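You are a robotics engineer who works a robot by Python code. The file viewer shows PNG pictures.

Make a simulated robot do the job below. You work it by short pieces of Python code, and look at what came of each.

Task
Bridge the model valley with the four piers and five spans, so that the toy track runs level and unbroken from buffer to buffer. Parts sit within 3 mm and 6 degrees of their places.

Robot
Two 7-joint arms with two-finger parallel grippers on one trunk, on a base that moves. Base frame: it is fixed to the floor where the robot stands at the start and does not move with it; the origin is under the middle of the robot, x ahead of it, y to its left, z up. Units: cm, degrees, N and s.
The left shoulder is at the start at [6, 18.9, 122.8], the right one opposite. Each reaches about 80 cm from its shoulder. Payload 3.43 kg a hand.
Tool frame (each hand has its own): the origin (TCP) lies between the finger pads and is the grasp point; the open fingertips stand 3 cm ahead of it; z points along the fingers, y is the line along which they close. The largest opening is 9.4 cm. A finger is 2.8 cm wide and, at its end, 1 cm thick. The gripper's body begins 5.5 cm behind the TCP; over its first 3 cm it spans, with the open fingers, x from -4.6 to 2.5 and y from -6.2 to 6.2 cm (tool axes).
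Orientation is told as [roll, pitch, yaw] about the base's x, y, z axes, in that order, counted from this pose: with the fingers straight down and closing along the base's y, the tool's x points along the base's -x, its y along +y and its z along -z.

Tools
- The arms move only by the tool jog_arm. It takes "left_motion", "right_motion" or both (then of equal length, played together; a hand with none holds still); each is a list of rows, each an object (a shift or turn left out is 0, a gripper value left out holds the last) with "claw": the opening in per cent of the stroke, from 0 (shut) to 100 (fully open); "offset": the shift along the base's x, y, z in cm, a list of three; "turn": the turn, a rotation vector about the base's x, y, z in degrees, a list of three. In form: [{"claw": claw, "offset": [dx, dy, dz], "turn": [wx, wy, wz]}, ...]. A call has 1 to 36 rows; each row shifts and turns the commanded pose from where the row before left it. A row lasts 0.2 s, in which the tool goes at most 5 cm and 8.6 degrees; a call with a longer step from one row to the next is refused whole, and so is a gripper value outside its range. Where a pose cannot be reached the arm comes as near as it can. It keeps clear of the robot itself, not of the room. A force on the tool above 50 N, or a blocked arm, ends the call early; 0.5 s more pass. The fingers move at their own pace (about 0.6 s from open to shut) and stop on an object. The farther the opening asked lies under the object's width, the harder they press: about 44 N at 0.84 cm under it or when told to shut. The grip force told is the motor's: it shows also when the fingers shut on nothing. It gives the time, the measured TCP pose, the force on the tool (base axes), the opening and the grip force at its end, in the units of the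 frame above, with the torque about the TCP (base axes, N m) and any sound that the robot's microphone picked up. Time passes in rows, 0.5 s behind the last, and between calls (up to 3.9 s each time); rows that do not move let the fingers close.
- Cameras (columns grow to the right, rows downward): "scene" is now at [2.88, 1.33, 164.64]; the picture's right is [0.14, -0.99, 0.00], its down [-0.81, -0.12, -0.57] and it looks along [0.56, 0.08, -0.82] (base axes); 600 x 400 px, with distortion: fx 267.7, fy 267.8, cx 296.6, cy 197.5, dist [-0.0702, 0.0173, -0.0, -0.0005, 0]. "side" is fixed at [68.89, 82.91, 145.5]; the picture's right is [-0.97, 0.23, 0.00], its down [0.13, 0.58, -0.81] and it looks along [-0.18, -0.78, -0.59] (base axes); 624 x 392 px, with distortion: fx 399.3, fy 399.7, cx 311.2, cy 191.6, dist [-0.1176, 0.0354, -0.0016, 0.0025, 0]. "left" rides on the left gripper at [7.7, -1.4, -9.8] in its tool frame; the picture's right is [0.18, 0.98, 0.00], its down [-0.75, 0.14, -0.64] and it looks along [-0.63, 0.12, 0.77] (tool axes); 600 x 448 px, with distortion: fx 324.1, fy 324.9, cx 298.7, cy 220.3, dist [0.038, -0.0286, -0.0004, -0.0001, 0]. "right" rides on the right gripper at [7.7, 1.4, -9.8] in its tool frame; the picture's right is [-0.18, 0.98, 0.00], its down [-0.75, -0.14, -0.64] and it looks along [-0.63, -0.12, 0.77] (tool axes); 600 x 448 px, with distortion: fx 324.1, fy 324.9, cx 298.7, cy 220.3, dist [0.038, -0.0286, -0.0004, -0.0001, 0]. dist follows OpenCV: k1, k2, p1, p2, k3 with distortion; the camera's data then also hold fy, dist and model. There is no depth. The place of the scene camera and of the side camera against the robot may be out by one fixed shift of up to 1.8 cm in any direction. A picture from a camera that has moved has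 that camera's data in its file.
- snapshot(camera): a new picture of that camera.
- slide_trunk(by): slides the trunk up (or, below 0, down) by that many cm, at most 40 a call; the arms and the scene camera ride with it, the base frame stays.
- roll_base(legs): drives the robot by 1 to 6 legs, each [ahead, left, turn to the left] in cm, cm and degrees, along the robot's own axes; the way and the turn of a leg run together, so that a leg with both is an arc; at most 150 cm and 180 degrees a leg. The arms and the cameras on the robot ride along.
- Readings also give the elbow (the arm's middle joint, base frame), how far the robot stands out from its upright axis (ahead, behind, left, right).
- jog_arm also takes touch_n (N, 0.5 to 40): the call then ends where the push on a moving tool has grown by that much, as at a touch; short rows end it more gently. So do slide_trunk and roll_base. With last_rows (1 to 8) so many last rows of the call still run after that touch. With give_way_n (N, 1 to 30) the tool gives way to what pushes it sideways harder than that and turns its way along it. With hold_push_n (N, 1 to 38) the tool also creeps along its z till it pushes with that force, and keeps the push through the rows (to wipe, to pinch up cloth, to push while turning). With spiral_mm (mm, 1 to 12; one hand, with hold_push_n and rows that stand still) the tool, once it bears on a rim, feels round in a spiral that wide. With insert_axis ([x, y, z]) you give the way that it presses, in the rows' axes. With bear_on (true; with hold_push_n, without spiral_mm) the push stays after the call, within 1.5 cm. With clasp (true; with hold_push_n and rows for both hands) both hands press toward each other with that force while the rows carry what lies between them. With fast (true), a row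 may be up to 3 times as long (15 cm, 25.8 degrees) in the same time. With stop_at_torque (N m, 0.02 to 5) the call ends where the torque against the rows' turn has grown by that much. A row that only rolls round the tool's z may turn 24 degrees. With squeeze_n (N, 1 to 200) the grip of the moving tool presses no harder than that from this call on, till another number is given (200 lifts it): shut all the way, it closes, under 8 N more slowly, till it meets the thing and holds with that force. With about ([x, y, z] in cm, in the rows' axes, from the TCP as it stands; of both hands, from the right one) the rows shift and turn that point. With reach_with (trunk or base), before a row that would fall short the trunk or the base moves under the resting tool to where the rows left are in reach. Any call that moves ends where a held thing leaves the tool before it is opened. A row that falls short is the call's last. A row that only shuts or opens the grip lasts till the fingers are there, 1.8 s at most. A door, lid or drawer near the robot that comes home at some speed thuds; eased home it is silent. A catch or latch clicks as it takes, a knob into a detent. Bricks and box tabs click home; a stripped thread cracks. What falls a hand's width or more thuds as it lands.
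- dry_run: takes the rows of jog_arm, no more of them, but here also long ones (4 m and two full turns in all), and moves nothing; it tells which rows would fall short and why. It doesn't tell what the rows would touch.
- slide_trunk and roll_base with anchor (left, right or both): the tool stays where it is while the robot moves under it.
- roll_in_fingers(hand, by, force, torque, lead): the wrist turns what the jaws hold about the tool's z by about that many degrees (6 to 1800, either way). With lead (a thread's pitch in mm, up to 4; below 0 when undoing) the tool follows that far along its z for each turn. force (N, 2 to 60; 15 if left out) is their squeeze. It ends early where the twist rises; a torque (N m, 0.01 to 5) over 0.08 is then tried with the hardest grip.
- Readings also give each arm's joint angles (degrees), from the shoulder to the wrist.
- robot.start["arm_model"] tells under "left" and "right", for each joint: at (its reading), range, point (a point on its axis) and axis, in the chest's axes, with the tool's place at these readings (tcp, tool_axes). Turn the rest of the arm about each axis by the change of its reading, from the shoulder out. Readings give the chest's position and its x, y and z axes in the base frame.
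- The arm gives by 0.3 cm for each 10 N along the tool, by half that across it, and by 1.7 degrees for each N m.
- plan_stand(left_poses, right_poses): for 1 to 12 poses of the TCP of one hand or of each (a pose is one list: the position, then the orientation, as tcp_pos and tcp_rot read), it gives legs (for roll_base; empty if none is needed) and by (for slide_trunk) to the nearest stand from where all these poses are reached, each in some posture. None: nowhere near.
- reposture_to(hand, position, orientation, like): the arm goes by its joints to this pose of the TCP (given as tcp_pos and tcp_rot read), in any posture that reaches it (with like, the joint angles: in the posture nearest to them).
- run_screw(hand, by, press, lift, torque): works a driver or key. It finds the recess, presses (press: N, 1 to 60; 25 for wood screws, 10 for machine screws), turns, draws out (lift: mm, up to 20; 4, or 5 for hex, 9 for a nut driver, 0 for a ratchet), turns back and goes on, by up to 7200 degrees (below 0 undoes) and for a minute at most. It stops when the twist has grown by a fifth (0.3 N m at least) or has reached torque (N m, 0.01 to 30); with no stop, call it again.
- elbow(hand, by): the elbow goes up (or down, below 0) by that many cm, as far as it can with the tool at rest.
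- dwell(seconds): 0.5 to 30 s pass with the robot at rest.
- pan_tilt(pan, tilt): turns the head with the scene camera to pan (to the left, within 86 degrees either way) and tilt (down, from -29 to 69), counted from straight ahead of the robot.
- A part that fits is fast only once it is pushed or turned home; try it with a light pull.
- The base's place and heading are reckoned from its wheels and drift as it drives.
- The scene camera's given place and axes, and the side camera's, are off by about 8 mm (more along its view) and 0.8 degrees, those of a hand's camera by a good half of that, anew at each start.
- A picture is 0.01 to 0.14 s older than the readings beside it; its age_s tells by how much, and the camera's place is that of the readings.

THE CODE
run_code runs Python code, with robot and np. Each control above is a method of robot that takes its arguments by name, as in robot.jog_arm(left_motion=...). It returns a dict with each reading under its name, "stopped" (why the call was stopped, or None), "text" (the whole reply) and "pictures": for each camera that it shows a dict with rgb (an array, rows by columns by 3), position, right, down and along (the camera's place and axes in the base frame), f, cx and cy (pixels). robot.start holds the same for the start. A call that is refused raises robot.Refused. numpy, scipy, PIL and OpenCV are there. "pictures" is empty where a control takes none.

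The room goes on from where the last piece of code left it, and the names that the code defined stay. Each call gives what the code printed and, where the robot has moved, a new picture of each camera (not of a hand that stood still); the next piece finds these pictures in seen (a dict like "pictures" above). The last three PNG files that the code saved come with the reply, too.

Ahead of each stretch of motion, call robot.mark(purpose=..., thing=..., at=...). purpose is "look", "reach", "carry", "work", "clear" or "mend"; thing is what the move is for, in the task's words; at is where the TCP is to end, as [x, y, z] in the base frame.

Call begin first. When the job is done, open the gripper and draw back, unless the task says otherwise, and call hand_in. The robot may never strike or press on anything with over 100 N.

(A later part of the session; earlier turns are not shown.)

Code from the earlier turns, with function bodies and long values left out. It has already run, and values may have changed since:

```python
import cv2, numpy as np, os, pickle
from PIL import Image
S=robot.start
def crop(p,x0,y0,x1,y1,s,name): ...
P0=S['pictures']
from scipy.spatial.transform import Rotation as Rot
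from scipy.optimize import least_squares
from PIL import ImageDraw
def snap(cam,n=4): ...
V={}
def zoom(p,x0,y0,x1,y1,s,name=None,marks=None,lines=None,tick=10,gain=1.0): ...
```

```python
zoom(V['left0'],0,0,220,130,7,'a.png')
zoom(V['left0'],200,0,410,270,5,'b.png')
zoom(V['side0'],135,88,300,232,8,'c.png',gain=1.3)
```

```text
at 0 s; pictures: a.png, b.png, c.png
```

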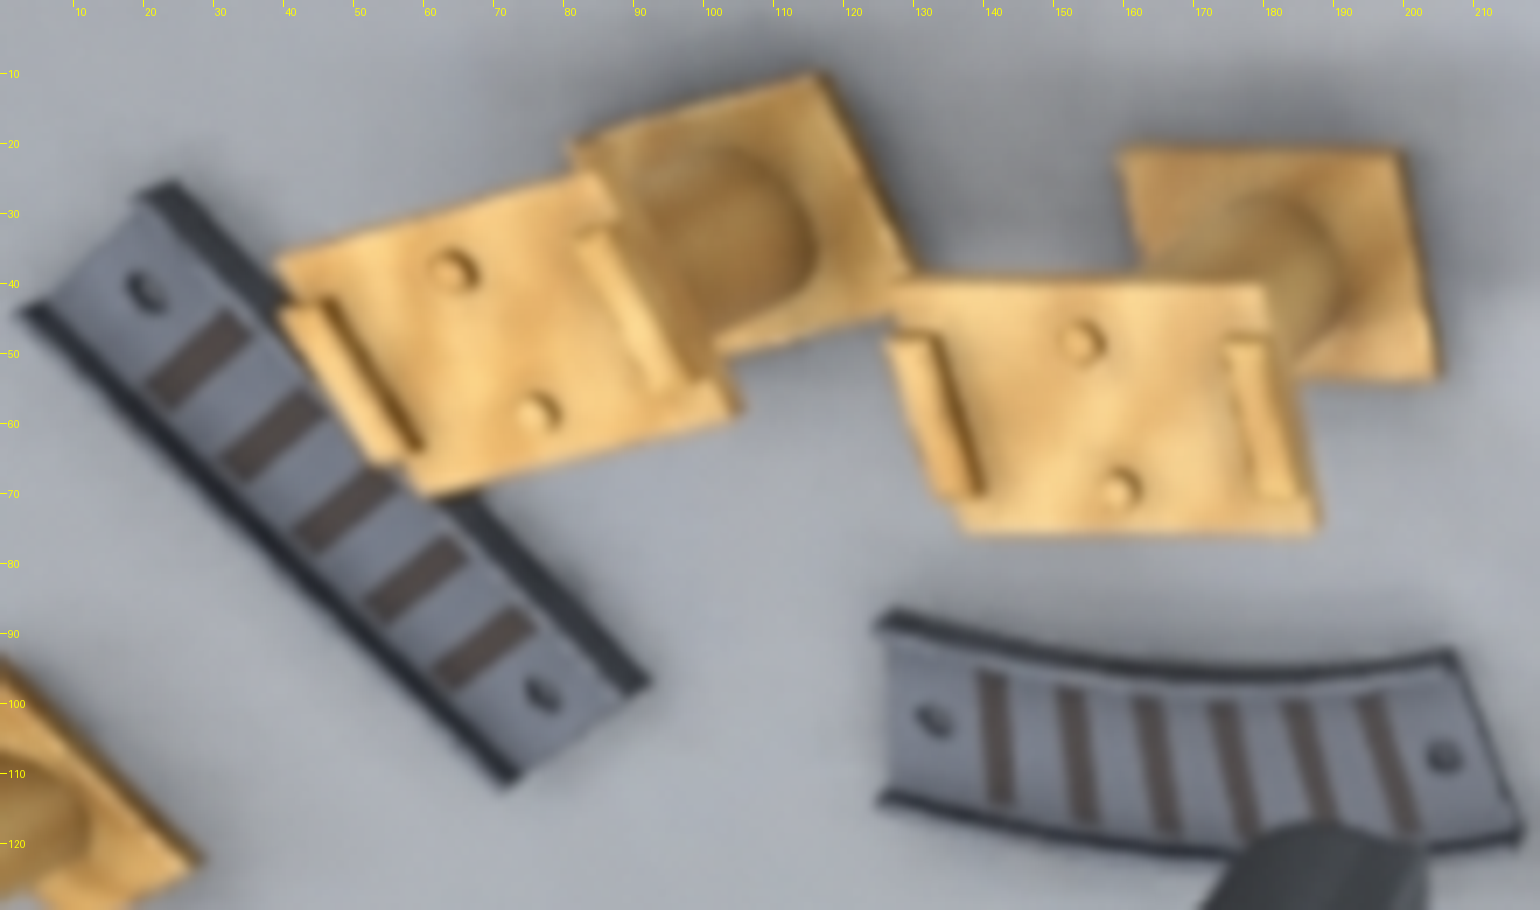

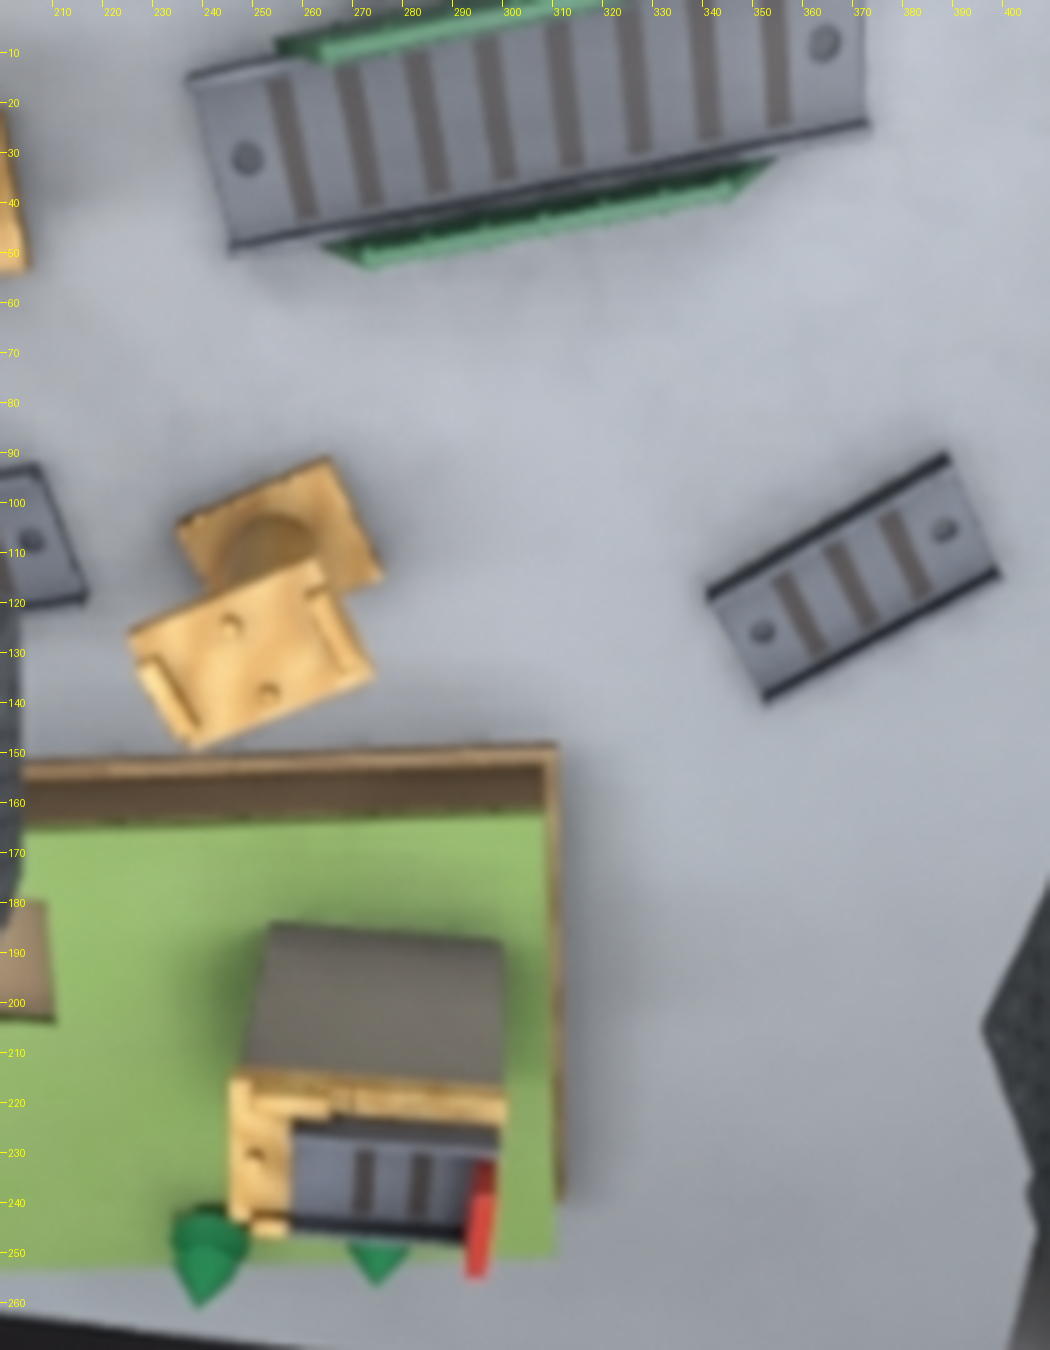

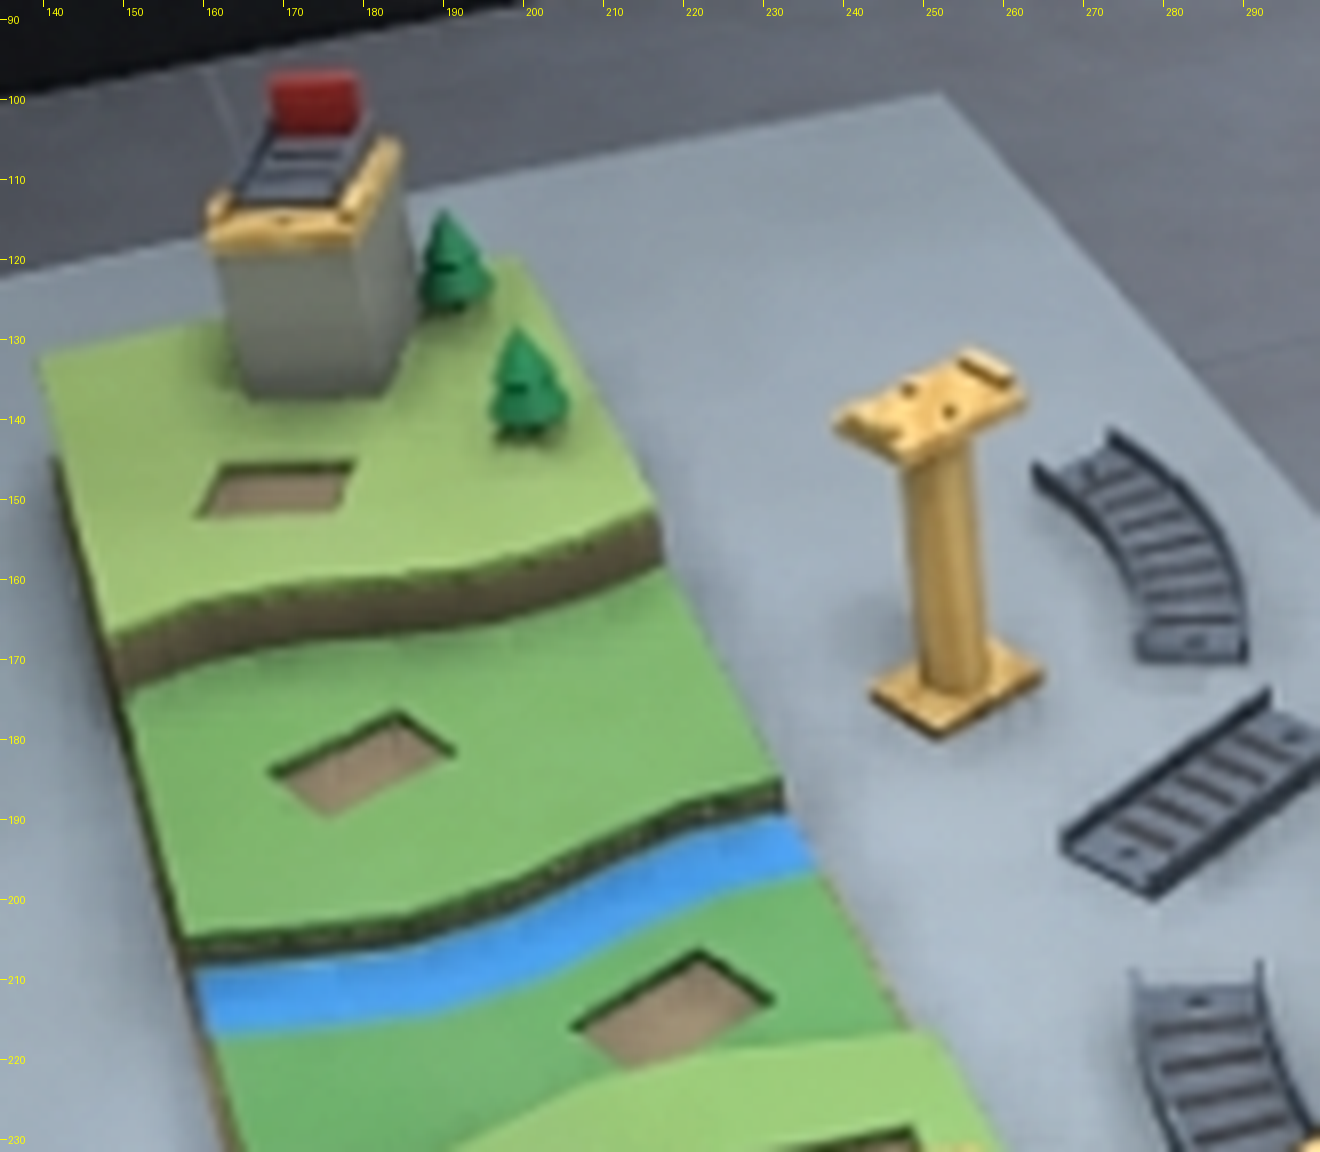

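```python
zoom(V['right0'],180,130,410,320,6,'a.png')
zoom(V['right0'],345,50,600,275,6,'b.png')
zoom(V['side0'],160,215,310,345,8,'c.png',gain=1.3)
```

```text
at 0 s; pictures: a.png, b.png, c.png
```

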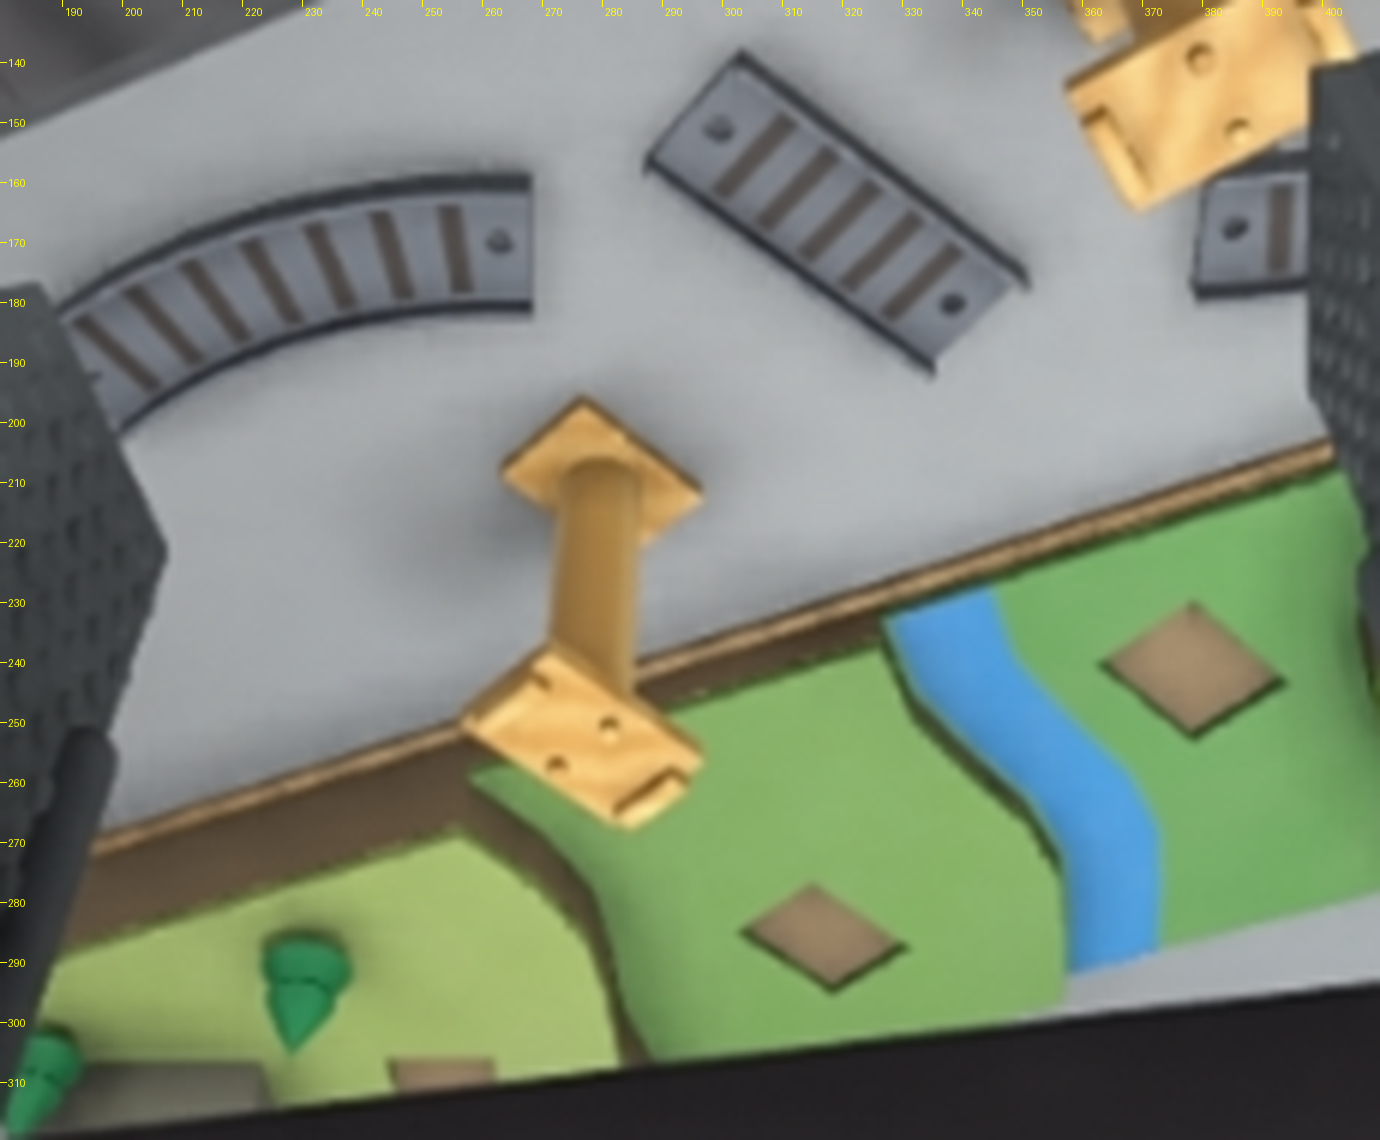

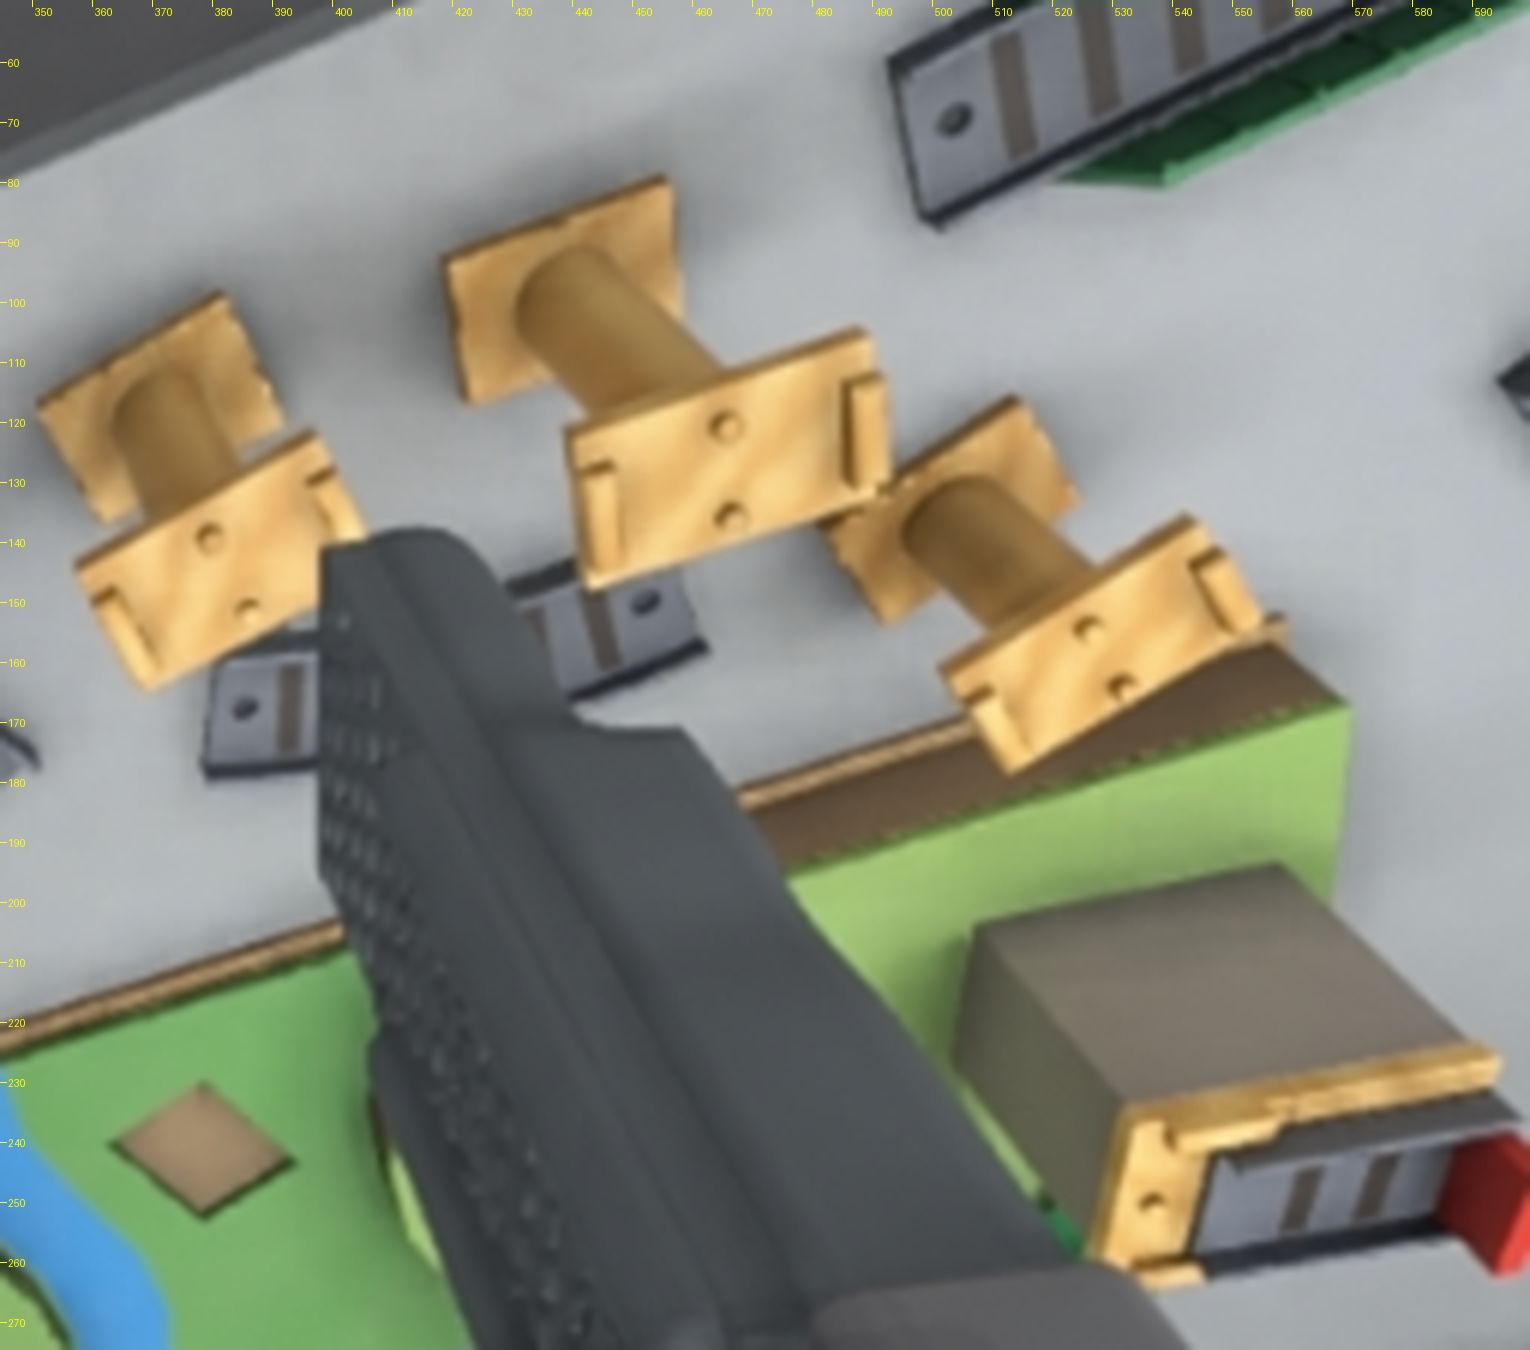

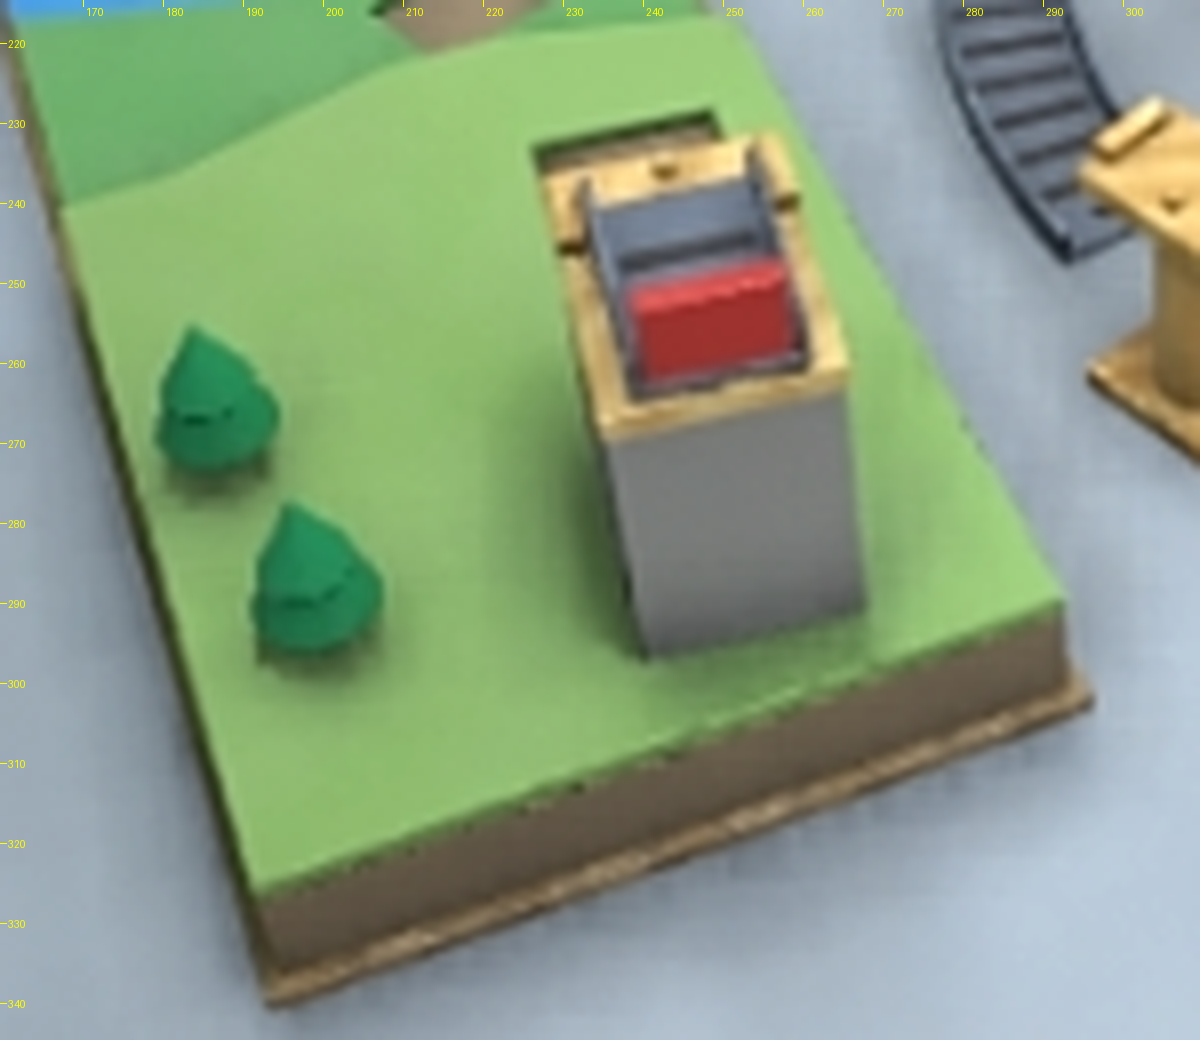

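```python
OBS={}
def add(view,x0,y0,s,pts):
    for n,(X,Y) in pts.items():
        OBS.setdefault(view,{})[n]=(x0+(X+.5)/s-.5,y0+(Y+.5)/s-.5)
add('scene0',195,135,10,dict(S1l=(122,775),S1r=(277,708),SGl=(230,1093),SGr=(672,1018),C1l=(890,752),C1r=(1187,758),
 Apn=(675,660),Apf=(655,615),Anl=(597,702),Anr=(760,652),Afr=(722,573),Afl=(568,625),
 Bpn=(931,868),Bpf=(927,811),Bnl=(835,896),Bnr=(1022,890),Bfr=(1016,789),Bfl=(833,790),
 Cpn=(1248,898),Cpf=(1232,843),Cnl=(1167,928),Cnr=(1342,903),Cfr=(1314,807),Cfl=(1138,840),
 K1fl=(912,355),K1fr=(1020,357),K1nr=(1016,467),K1nl=(903,466),K2fl=(1206,374),K2fr=(1292,337),K2nr=(1360,436),K2nl=(1275,470),
 Gnl=(457,548),Lp=(678,240),T1=(800,93),T2=(630,117)))
add('scene0',310,135,10,dict(K3fl=(428,207),K3fr=(503,181),K3nr=(578,266),K3nl=(500,298),S2f=(265,773),S2n=(415,957),C2r=(988,915),Gnr=(1353,410)))
add('side0',220,150,7,dict(S1r=(764,1189),S1l=(954,1297),SGr=(925,702),SGl=(1241,1006),C1r=(454,441),S2f=(394,313),S2n=(537,210),C2l=(451,127),
 Apf=(606,632),Apn=(655,594),Afr=(524,603),Anr=(597,545),Anl=(743,632),Afl=(664,697),
 Bpf=(767,307),Bpn=(826,294),Bfr=(711,270),Bnr=(800,247),Bnl=(886,340),Bfl=(790,370),
 Cpf=(666,183),Cpn=(714,162),Cfr=(604,160),Cnr=(675,122),Cnl=(780,198),Cfl=(703,232),Lp=(162,602)))
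add('side0',135,88,8,dict(K4fr=(219,464),K4nr=(357,459),K4nl=(340,512),K4fl=(194,518),K3fr=(266,772),K3nr=(397,709),K3nl=(459,752),K3fl=(328,818),
 K2fr=(569,1026),K2nr=(699,948),K2nl=(776,999),Dpf=(909,387),Dpn=(950,409),Rp=(283,218),T3=(519,326),T4=(445,207),Gfr=(37,357),Gnr=(519,256),C2r=(1088,471)))
add('side0',160,215,8,dict(K1fr=(530,146),K1nr=(713,108),Gnl=(1063,597),Gfl=(251,890),T1=(193,324),T2=(290,501)))
add('left0',0,0,7,dict(S2n=(146,292),S2f=(543,694),C1r=(934,720),C1l=(1444,757),Cpn=(452,270),Cpf=(537,413),Cnr=(274,262),Cnl=(595,175),Cfl=(738,415),Cfr=(422,497),
 Bpn=(1080,342),Bpf=(1120,490),Bnr=(882,282),Bnl=(1265,283),Bfl=(1319,533),Bfr=(962,535)))
add('left0',200,0,5,dict(SGr=(247,158),SGl=(824,43),S1r=(762,631),S1l=(945,530),Apn=(232,626),Apf=(268,694),Anr=(126,634),Anl=(316,561),Afl=(375,677),Afr=(192,751),
 Gnl=(543,814),Gfl=(553,1256),K1nl=(46,901),K1fl=(57,1025),Lp=(255,1158),T1=(199,1308),T2=(376,1288)))
add('right0',180,130,6,dict(C2l=(499,241),S2n=(718,129),S2f=(952,303),C1r=(1235,228),Dpn=(609,729),Dpf=(557,768),
 K2nl=(1193,600),K2fl=(1288,682),K2fr=(1194,742),K2nr=(1097,665),K3nl=(812,882),K3fl=(910,946),K3fr=(833,994),K3nr=(738,932),K4nr=(387,1057),K4nl=(495,1058),T3=(293,1054)))
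add('right0',345,50,6,dict(SGr=(954,120),C1l=(646,601),Cpn=(209,538),Cpf=(248,613),Cnr=(75,572),Cnl=(316,436),Cfr=(148,692),
 Bpn=(727,427),Bpf=(732,518),Bnr=(566,435),Bnl=(868,335),Bfr=(590,591),Bfl=(889,497),Apn=(1089,631),Apf=(1124,690),Anr=(939,674),Anl=(1196,521),Afr=(1012,776),Gnl=(1351,706),Lp=(1154,1205)))
CAL={c:np.zeros(6) for c in ['scene','side','left','right']}  # shift (cm) and turn (deg) in camera axes
def campose(p,cal=None):
    c=CAL[p['cam']] if cal is None else cal
    R=np.array([p['right'],p['down'],p['along']]).T
    U,_,Vt=np.linalg.svd(R); R=U@Vt
    t=np.array(p['position'],float)
    t=t+R@c[:3]; R=R@Rot.from_rotvec(np.radians(c[3:6])).as_matrix()
    if 'adj' in p:
        a=p['adj']; t=t+a[:3]; R=Rot.from_rotvec(np.radians(a[3:6])).as_matrix()@R
    return R,t
def projRt(p,R,t,X):
    Y=(np.atleast_2d(X)-t)@R
    x=Y[:,0]/Y[:,2]; y=Y[:,1]/Y[:,2]; r2=x*x+y*y
    k1,k2,p1,p2,k3=p['dist']
    g=1+k1*r2+k2*r2*r2+k3*r2**3
    xd=x*g+2*p1*x*y+p2*(r2+2*x*x); yd=y*g+p1*(r2+2*y*y)+2*p2*x*y
    return np.c_[p['f']*xd+p['cx'],p['fy']*yd+p['cy']]
def proj(p,X,cal=None):
    R,t=campose(p,cal); return projRt(p,R,t,X)
def ray(p,uv,cal=None):
    R,t=campose(p,cal)
    K=np.array([[p['f'],0,p['cx']],[0,p['fy'],p['cy']],[0,0,1]])
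    q=cv2.undistortPointsIter(np.array(uv,float).reshape(-1,1,2),K,np.array(p['dist'],float),None,None,(3,50,1e-9)).reshape(-1,2)
    d=np.c_[q,np.ones(len(q))]@R.T
    return t,d/np.linalg.norm(d,axis=1)[:,None]
def onz(p,uv,z):
    t,d=ray(p,uv); return t+d*((z-t[2])/d[:,2])[:,None]
def tri(n):
    A=np.zeros((3,3));b=np.zeros(3)
    for v,o in OBS.items():
        if n in o:
            t,d=ray(V[v],o[n]); M=np.eye(3)-np.outer(d[0],d[0]); A+=M;b+=M@t
    return np.linalg.solve(A,b)
def bundle(groups=[],verbose=True):
    names=sorted({n for o in OBS.values() for n in o if sum(n in q for q in OBS.values())>=2})
    idx={n:i for i,n in enumerate(names)}
    cams=list(CAL)
    x0=np.r_[np.concatenate([CAL[c] for c in cams]),np.concatenate([tri(n) for n in names])]
    pri={'scene':[1,1,1.2,.8,.8,.8],'side':[1,1,1.2,.8,.8,.8],'left':[.25,.25,.35,.35,.35,.35],'right':[.25,.25,.35,.35,.35,.35]}
    def res(x):
        X=x[24:].reshape(-1,3); r=[]
        for i,c in enumerate(cams): r.append(x[6*i:6*i+6]/pri[c])
        for v,o in OBS.items():
            ns=[n for n in o if n in idx]; i=cams.index(V[v]['cam'])
            r.append(((proj(V[v],X[[idx[n] for n in ns]],x[6*i:6*i+6])-np.array([o[n] for n in ns]))/0.4).ravel())
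        for g in groups:
            z=X[[idx[n] for n in g if n in idx],2]; r.append((z-z.mean())/0.03)
        return np.concatenate(r)
    s=least_squares(res,x0,loss='soft_l1')
    for i,c in enumerate(cams): CAL[c]=s.x[6*i:6*i+6]
    X=s.x[24:].reshape(-1,3)
    PT={n:X[idx[n]] for n in names}
    if verbose:
        for c in cams: print(c,CAL[c].round(2))
        for v,o in OBS.items():
            e={n:np.linalg.norm(proj(V[v],PT[n])[0]-o[n]) for n in o if n in PT}
            print(v,'rms',np.sqrt(np.mean(np.square(list(e.values())))).round(2),{n:round(q,1) for n,q in e.items() if q>.9})
    return PT
GR=[['S1l','S1r','SGl','SGr','C1l','C1r','S2f','S2n','C2l','C2r']]+[[k+c for c in['nl','nr','fl','fr']] for k in['A','B','C','K1','K2','K3','K4']]
PT=bundle(GR)
np.set_printoptions(suppress=True,precision=2,linewidth=160)
for n,X in PT.items(): print(n,X.round(2))
```

```text
scene [ 0.82 -0.53  0.86 -0.92  0.51 -0.63]
side [-0.56  1.84 -0.14 -0.1  -0.05 -0.55]
left [-0.13  0.11  0.02 -0.19 -0.17 -0.28]
right [ 0.06 -0.21 -0.34  0.59 -0.14 -0.21]
scene0 rms 0.42 {'Anl': np.float64(1.0), 'Cnl': np.float64(1.1)}
side0 rms 0.4 {'Anr': np.float64(1.4), 'Bnr': np.float64(1.0), 'Cnr': np.float64(1.4)}
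left0 rms 0.25 {}
right0 rms 0.43 {'Bfl': np.float64(1.2), 'Anr': np.float64(1.1), 'Anl': np.float64(1.1)}
Afl [55.16 23.96 83.12]
Afr [58.57 18.9  83.13]
Anl [52.02 21.81 83.12]
Anr [55.27 16.68 83.1 ]
Apf [56.21 20.96 83.37]
Apn [54.33 19.71 83.4 ]
Bfl [48.17 12.64 86.12]
Bfr [49.39  6.55 86.11]
Bnl [44.45 11.78 86.09]
Bnr [45.6   5.75 86.08]
Bpf [48.02  9.37 86.36]
Bpn [45.81  8.94 86.38]
C1l [56.48 12.35 75.16]
C1r [57.91  0.85 75.17]
C2l [ 54.32 -21.31  75.16]
C2r [ 56.68 -35.62  75.16]
Cfl [48.63  2.38 84.7 ]
Cfr [51.08 -3.33 84.69]
Cnl [45.24  0.77 84.69]
Cnr [47.57 -4.83 84.69]
Cpf [49.18 -0.89 84.91]
Cpn [47.09 -1.74 84.95]
Dpf [ 64.6  -21.07  87.76]
Dpn [ 63.32 -19.24  87.73]
Gfl [82.04 35.17 78.71]
Gnl [61.1  30.35 78.89]
Gnr [ 80.06 -50.97  80.41]
K1fl [73.33 14.19 78.96]
K1fr [73.8  10.   78.96]
K1nl [67.79 13.72 78.96]
K1nr [68.17  9.37 78.96]
K2fl [76.49  2.29 76.13]
K2fr [78.95 -1.1  76.13]
K2nl [71.96 -0.98 76.13]
K2nr [74.41 -4.39 76.13]
K3fl [ 87.11 -12.75  77.57]
K3fr [ 89.5  -16.15  77.57]
K3nl [ 82.53 -15.98  77.58]
K3nr [ 84.92 -19.31  77.58]
K4nl [ 87.04 -29.42  80.55]
K4nr [ 86.44 -33.63  80.54]
Lp [69.8  22.44 88.54]
S1l [50.56 41.46 75.16]
S1r [54.9  36.65 75.16]
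S2f [58.99 -7.84 75.16]
S2n [ 51.76 -13.99  75.16]
SGl [38.65 33.42 75.16]
SGr [44.29 18.3  75.16]
T1 [82.67 20.78 83.75]
T2 [80.15 27.51 83.77]
T3 [ 79.29 -34.29  85.36]
at 0 s; pictures: none, as the robot has not moved
```

```python
def px(x0,y0,s,pts): return np.array([(x0+(X+.5)/s-.5,y0+(Y+.5)/s-.5) for X,Y in pts])
print('foot B left',onz(V['left0'],px(0,0,7,[(1117,155),(1398,152),(1436,381)]),75.3))
print('foot B right',onz(V['right0'],px(345,50,6,[(445,262),(668,183),(467,405)]),75.3))
print('foot D',onz(V['right0'],px(180,130,6,[(583,402),(703,494),(500,473)]),75.3))
print('table',onz(V['scene0'],[(178,263),(515,238),(300,254)],74.9),onz(V['side0'],[(252,99),(458,334),(90,129)],74.9))
print('Rp',onz(V['side0'],OBS['side0']['Rp'],88.5))
print('K4',onz(V['side0'],[OBS['side0']['K4'+k] for k in['nl','nr','fr','fl']],80.45))
zoom(V['scene0'],0,180,600,400,2,'a.png',tick=50,gain=1.5)
zoom(V['side0'],312,0,624,392,4,'b.png',tick=50,gain=1.8)
```

```text
foot B left [[45.49  6.01 75.3 ]
 [44.37 11.46 75.3 ]
 [48.4  12.2  75.3 ]]
foot B right [[45.44  6.07 75.3 ]
 [44.49 11.48 75.3 ]
 [49.43  6.86 75.3 ]]
foot D [[ 60.55 -20.09  75.3 ]
 [ 64.97 -16.95  75.3 ]
 [ 62.89 -23.48  75.3 ]]
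table [[ 29.62  44.99  74.9 ]
 [ 57.91 -77.49  74.9 ]
 [ 39.69   3.57  74.9 ]] [[ 58.82 -77.95  74.9 ]
 [ 30.39  45.92  74.9 ]
 [123.41 -64.91  74.9 ]]
Rp [[ 88.35 -39.76  88.5 ]]
K4 [[ 86.97 -29.56  80.45]
 [ 86.5  -33.73  80.45]
 [ 92.09 -34.6   80.45]
 [ 92.73 -30.4   80.45]]
at 0 s; pictures: a.png, b.png
```

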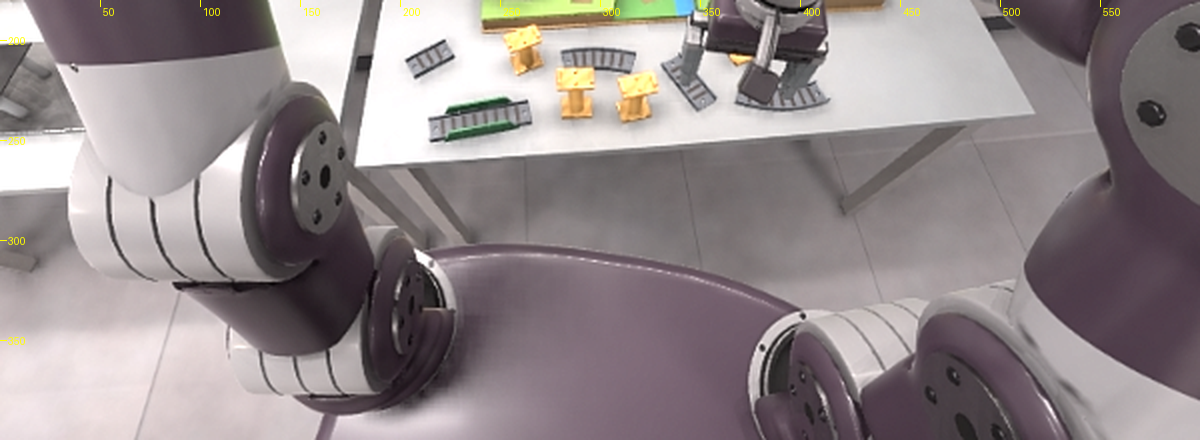

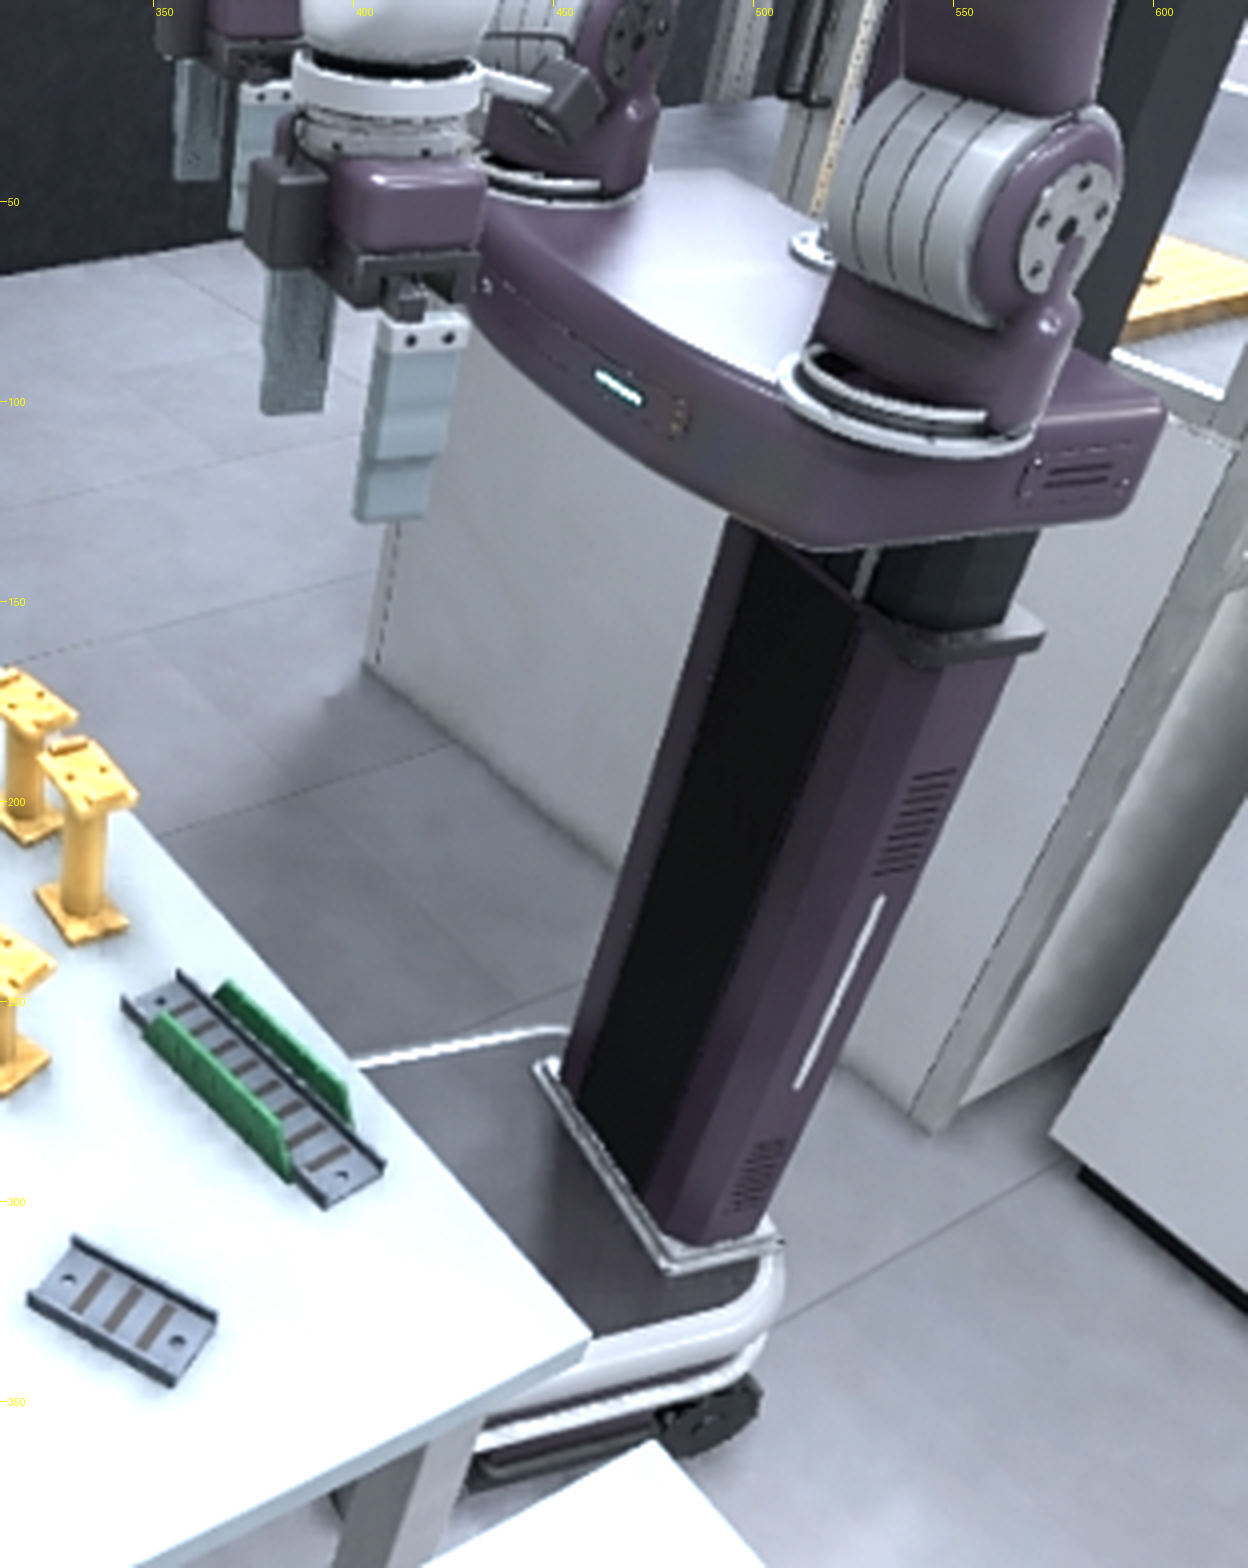

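```python
picks=dict(A=[55.3,20.3,85,0,0,-56],B=[46.9,9.2,88,0,0,-78.7],C=[48.1,-1.3,86.5,0,0,-66.8],D=[64,-20.2,89.3,0,0,35.4],
 S1=[52.7,39.05,78.1,0,0,132],SG=[41.5,25.9,78.5,0,0,110.5],C1=[58,6.7,78.1,0,0,97],S2=[55.4,-10.9,78.1,0,0,40],C2=[54.2,-28.7,78.1,0,0,-80.6])
places=dict(K4=[89.5,-31.9,93,0,0,-8],K3=[86,-16,93,0,0,35.5],S1=[88.9,-36.3,94,0,0,82],C2=[89.5,-23.6,94,0,0,102])
def ps(**k):
    try:
        r=robot.plan_stand(**k); print(r['text'])
    except Exception as e: print('E',e)
ps(right_poses=[picks[k] for k in picks if k!='S1']+list(places.values()))
ps(right_poses=[picks[k] for k in picks if k!='D']+list(places.values()))
ps(left_poses=[picks[k] for k in picks if k!='D']+list(places.values()))
ps(right_poses=[picks['S1'],places['S1']])
ps(left_poses=[picks['S1'],places['S1']])
ps(right_poses=list(places.values()))
```

```text
legs: [[30.0, -15.0, 0.0], [0.0, 0.0, 60.0]]
by: 0.0
legs: None
by: None
legs: [[30.0, -22.5, 0.0], [0.0, 0.0, -30.0]]
by: 0.0
legs: [[37.5, 7.5, 0.0], [0.0, 0.0, 30.0]]
by: -10.0
legs: [[45.0, -22.5, 0.0], [0.0, 0.0, -15.0]]
by: -10.0
legs: [[37.5, -7.5, 0.0]]
by: 0.0
at 0 s; pictures: scene, side
```

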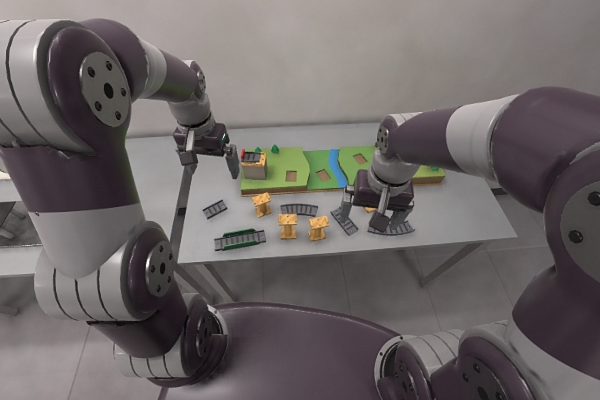

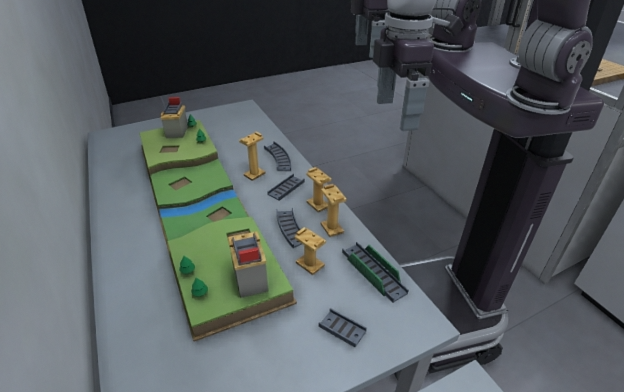

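```python
print(onz(V['side0'],[(403,166),(545,282),(575,284),(582,295),(624,325)],0))
print('base top',onz(V['side0'],[(402,265),(450,257),(503,310),(500,330),(440,350)],22))
print('legs',onz(V['scene0'],[(422,286),(235,300),(213,303)],0),onz(V['scene0'],[(477,243),(207,264),(178,265)],72))
print('other table',onz(V['side0'],[(475,360)],75))
print('chest front',onz(V['scene0'],[(250,302),(300,305),(350,315),(400,335)],112.9))
def shoulder(x,y,h): 
    return np.array([x,y])+Rot.from_euler('z',h,degrees=True).apply([5.88,-18.9,0])[:2]
T=dict(K1=(70.8,11.8),K2=(75.45,-1.05),K3=(86,-16),K4=(89.5,-32),tS2=(70.2,17.7),tC2=(89.5,-23.6),tS1=(88.9,-36.4))
for st in[(19,-15,50),(20,-16,48),(25,-9,55)]:
    s=shoulder(*st); print(st,s,{k:round(float(np.hypot(*(np.array(v[:2])-s))),1) for k,v in {**picks,**T}.items()})
```

```text
[[ -40.74 -121.42    0.  ]
 [ -68.17  -10.71    0.  ]
 [ -82.16   -5.8     0.  ]
 [ -80.62    0.8     0.  ]
 [ -87.2    19.98    0.  ]]
base top [[  6.89 -19.07  22.  ]
 [-15.19 -18.66  22.  ]
 [-21.69  11.62  22.  ]
 [-15.48  19.2   22.  ]
 [  9.56  21.13  22.  ]]
legs [[ 59.92 -71.86   0.  ]
 [ 34.99  39.92   0.  ]
 [ 31.19  52.31   0.  ]] [[ 55.18 -63.63  72.  ]
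 [ 31.84  35.94  72.  ]
 [ 29.74  46.15  72.  ]]
other table [[30.08 52.06 75.  ]]
chest front [[ 13.72  10.1  112.9 ]
 [ 14.62   0.91 112.9 ]
 [ 14.2   -8.3  112.9 ]
 [ 12.04 -17.28 112.9 ]]
(19, -15, 50) [ 37.26 -22.64] {'A': 46.6, 'B': 33.3, 'C': 23.9, 'D': 26.9, 'S1': 63.6, 'SG': 48.7, 'C1': 35.9, 'S2': 21.6, 'C2': 18.0, 'K1': 48.1, 'K2': 43.9, 'K3': 49.2, 'K4': 53.1, 'tS2': 52.1, 'tC2': 52.3, 'tS1': 53.4}
(20, -16, 48) [ 37.98 -24.28] {'A': 47.8, 'B': 34.6, 'C': 25.1, 'D': 26.3, 'S1': 65.0, 'SG': 50.3, 'C1': 36.9, 'S2': 22.0, 'C2': 16.8, 'K1': 48.8, 'K2': 44.1, 'K3': 48.7, 'K4': 52.1, 'tS2': 52.9, 'tC2': 51.5, 'tS1': 52.3}
(25, -9, 55) [ 43.85 -15.02] {'A': 37.1, 'B': 24.4, 'C': 14.4, 'D': 20.8, 'S1': 54.8, 'SG': 41.0, 'C1': 25.9, 'S2': 12.3, 'C2': 17.1, 'K1': 38.0, 'K2': 34.5, 'K3': 42.2, 'K4': 48.7, 'tS2': 42.0, 'tC2': 46.4, 'tS1': 49.9}
at 0 s; pictures: none, as the robot has not moved
```

```python
def twist(dx,dy,th):
    a=np.radians(th)
    k=(a/2)/np.sin(a/2) if abs(a)>1e-6 else 1
    v=Rot.from_euler('z',-a/2).apply([dx,dy,0])*k
    return [float(v[0]),float(v[1]),float(th)]
robot.mark(purpose='reach',thing='pier',at=[48.3,3.5,117.3])
r=robot.roll_base(legs=[twist(19.1,-15,50)])
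print(r['text'])
```

```text
t: 2.5
left_tcp_pos: [25.83, 32.09, 117.71]
left_tcp_rot: [0.0, 0.0, 50.5]
left_force: [-0.9, 0.7, 0.5]
left_torque: [0.0, 0.01, -0.02]
left_gripper_width: 9.42
left_finger_force: 0.1
left_joint angles: [10.2, 13.8, 4.6, 109.7, 0.1, 51.9, -10.3]
left_elbow: [14.38, 11.5, 152.13]
right_tcp_pos: [48.62, 3.36, 117.47]
right_tcp_rot: [0.0, 0.1, 50.7]
right_force: [-0.9, 0.9, 0.4]
right_torque: [0.01, 0.02, -0.02]
right_gripper_width: 9.41
right_finger_force: 0.1
right_joint angles: [-16.9, -0.9, 11.4, 121.6, 0.0, 47.9, 16.9]
right_elbow: [39.9, -17.11, 153.37]
trunk travel left (down, up): [-80.0, 19.0]
robot x, y, heading: [19.13, -15.78, 50.4]
stands out: [45.8, 25.3, 31.3, 27.1]
chest position: [19.33, -15.51, 122.76]
chest axes: [[0.6355, 0.7721, -0.0015], [-0.7721, 0.6355, 0.0008], [0.0016, 0.0007, 1.0]]
head pan, tilt: [8.3, 55.2]
at 2 s; pictures: scene, right, left, side
```

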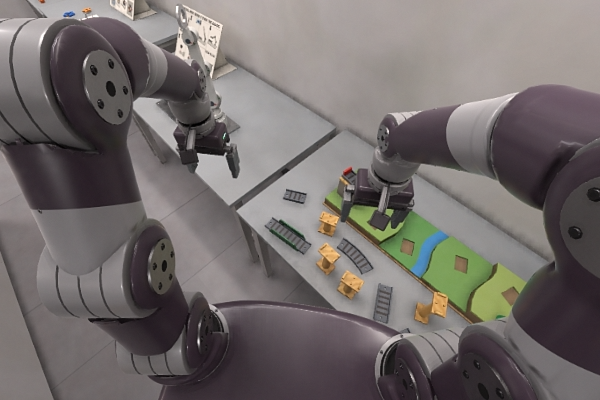

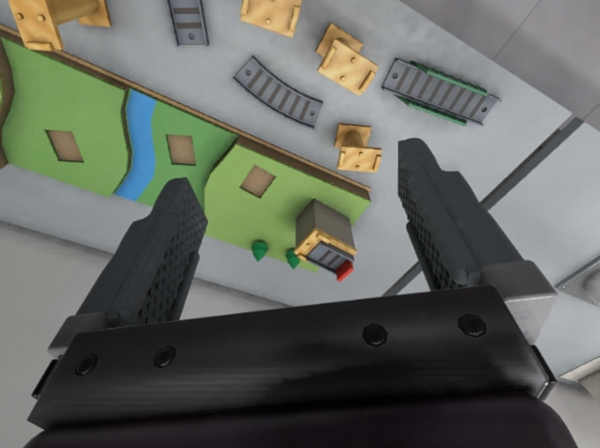

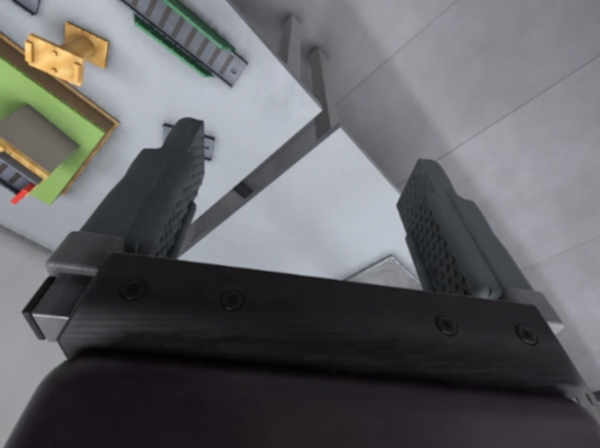

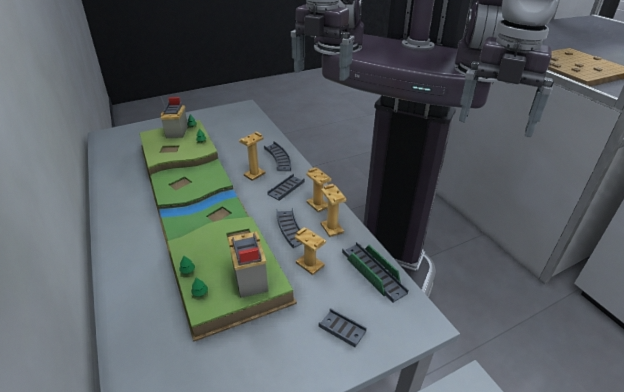

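```python
LAST=r
for c in ['scene','left','right']:
    V[c+'1']=snap(c,5)
def marks(p,names=None):
    return {n:proj(p,X)[0] for n,X in PT.items() if names is None or n in names}
zoom(V['right1'],0,0,260,200,6,'a.png',marks=marks(V['right1']))
zoom(V['right1'],225,0,505,285,5,'b.png',marks=marks(V['right1']))
zoom(V['scene1'],260,180,530,335,6,'c.png',marks=marks(V['scene1']))
```

```text
at 2 s; pictures: a.png, b.png, c.png
```

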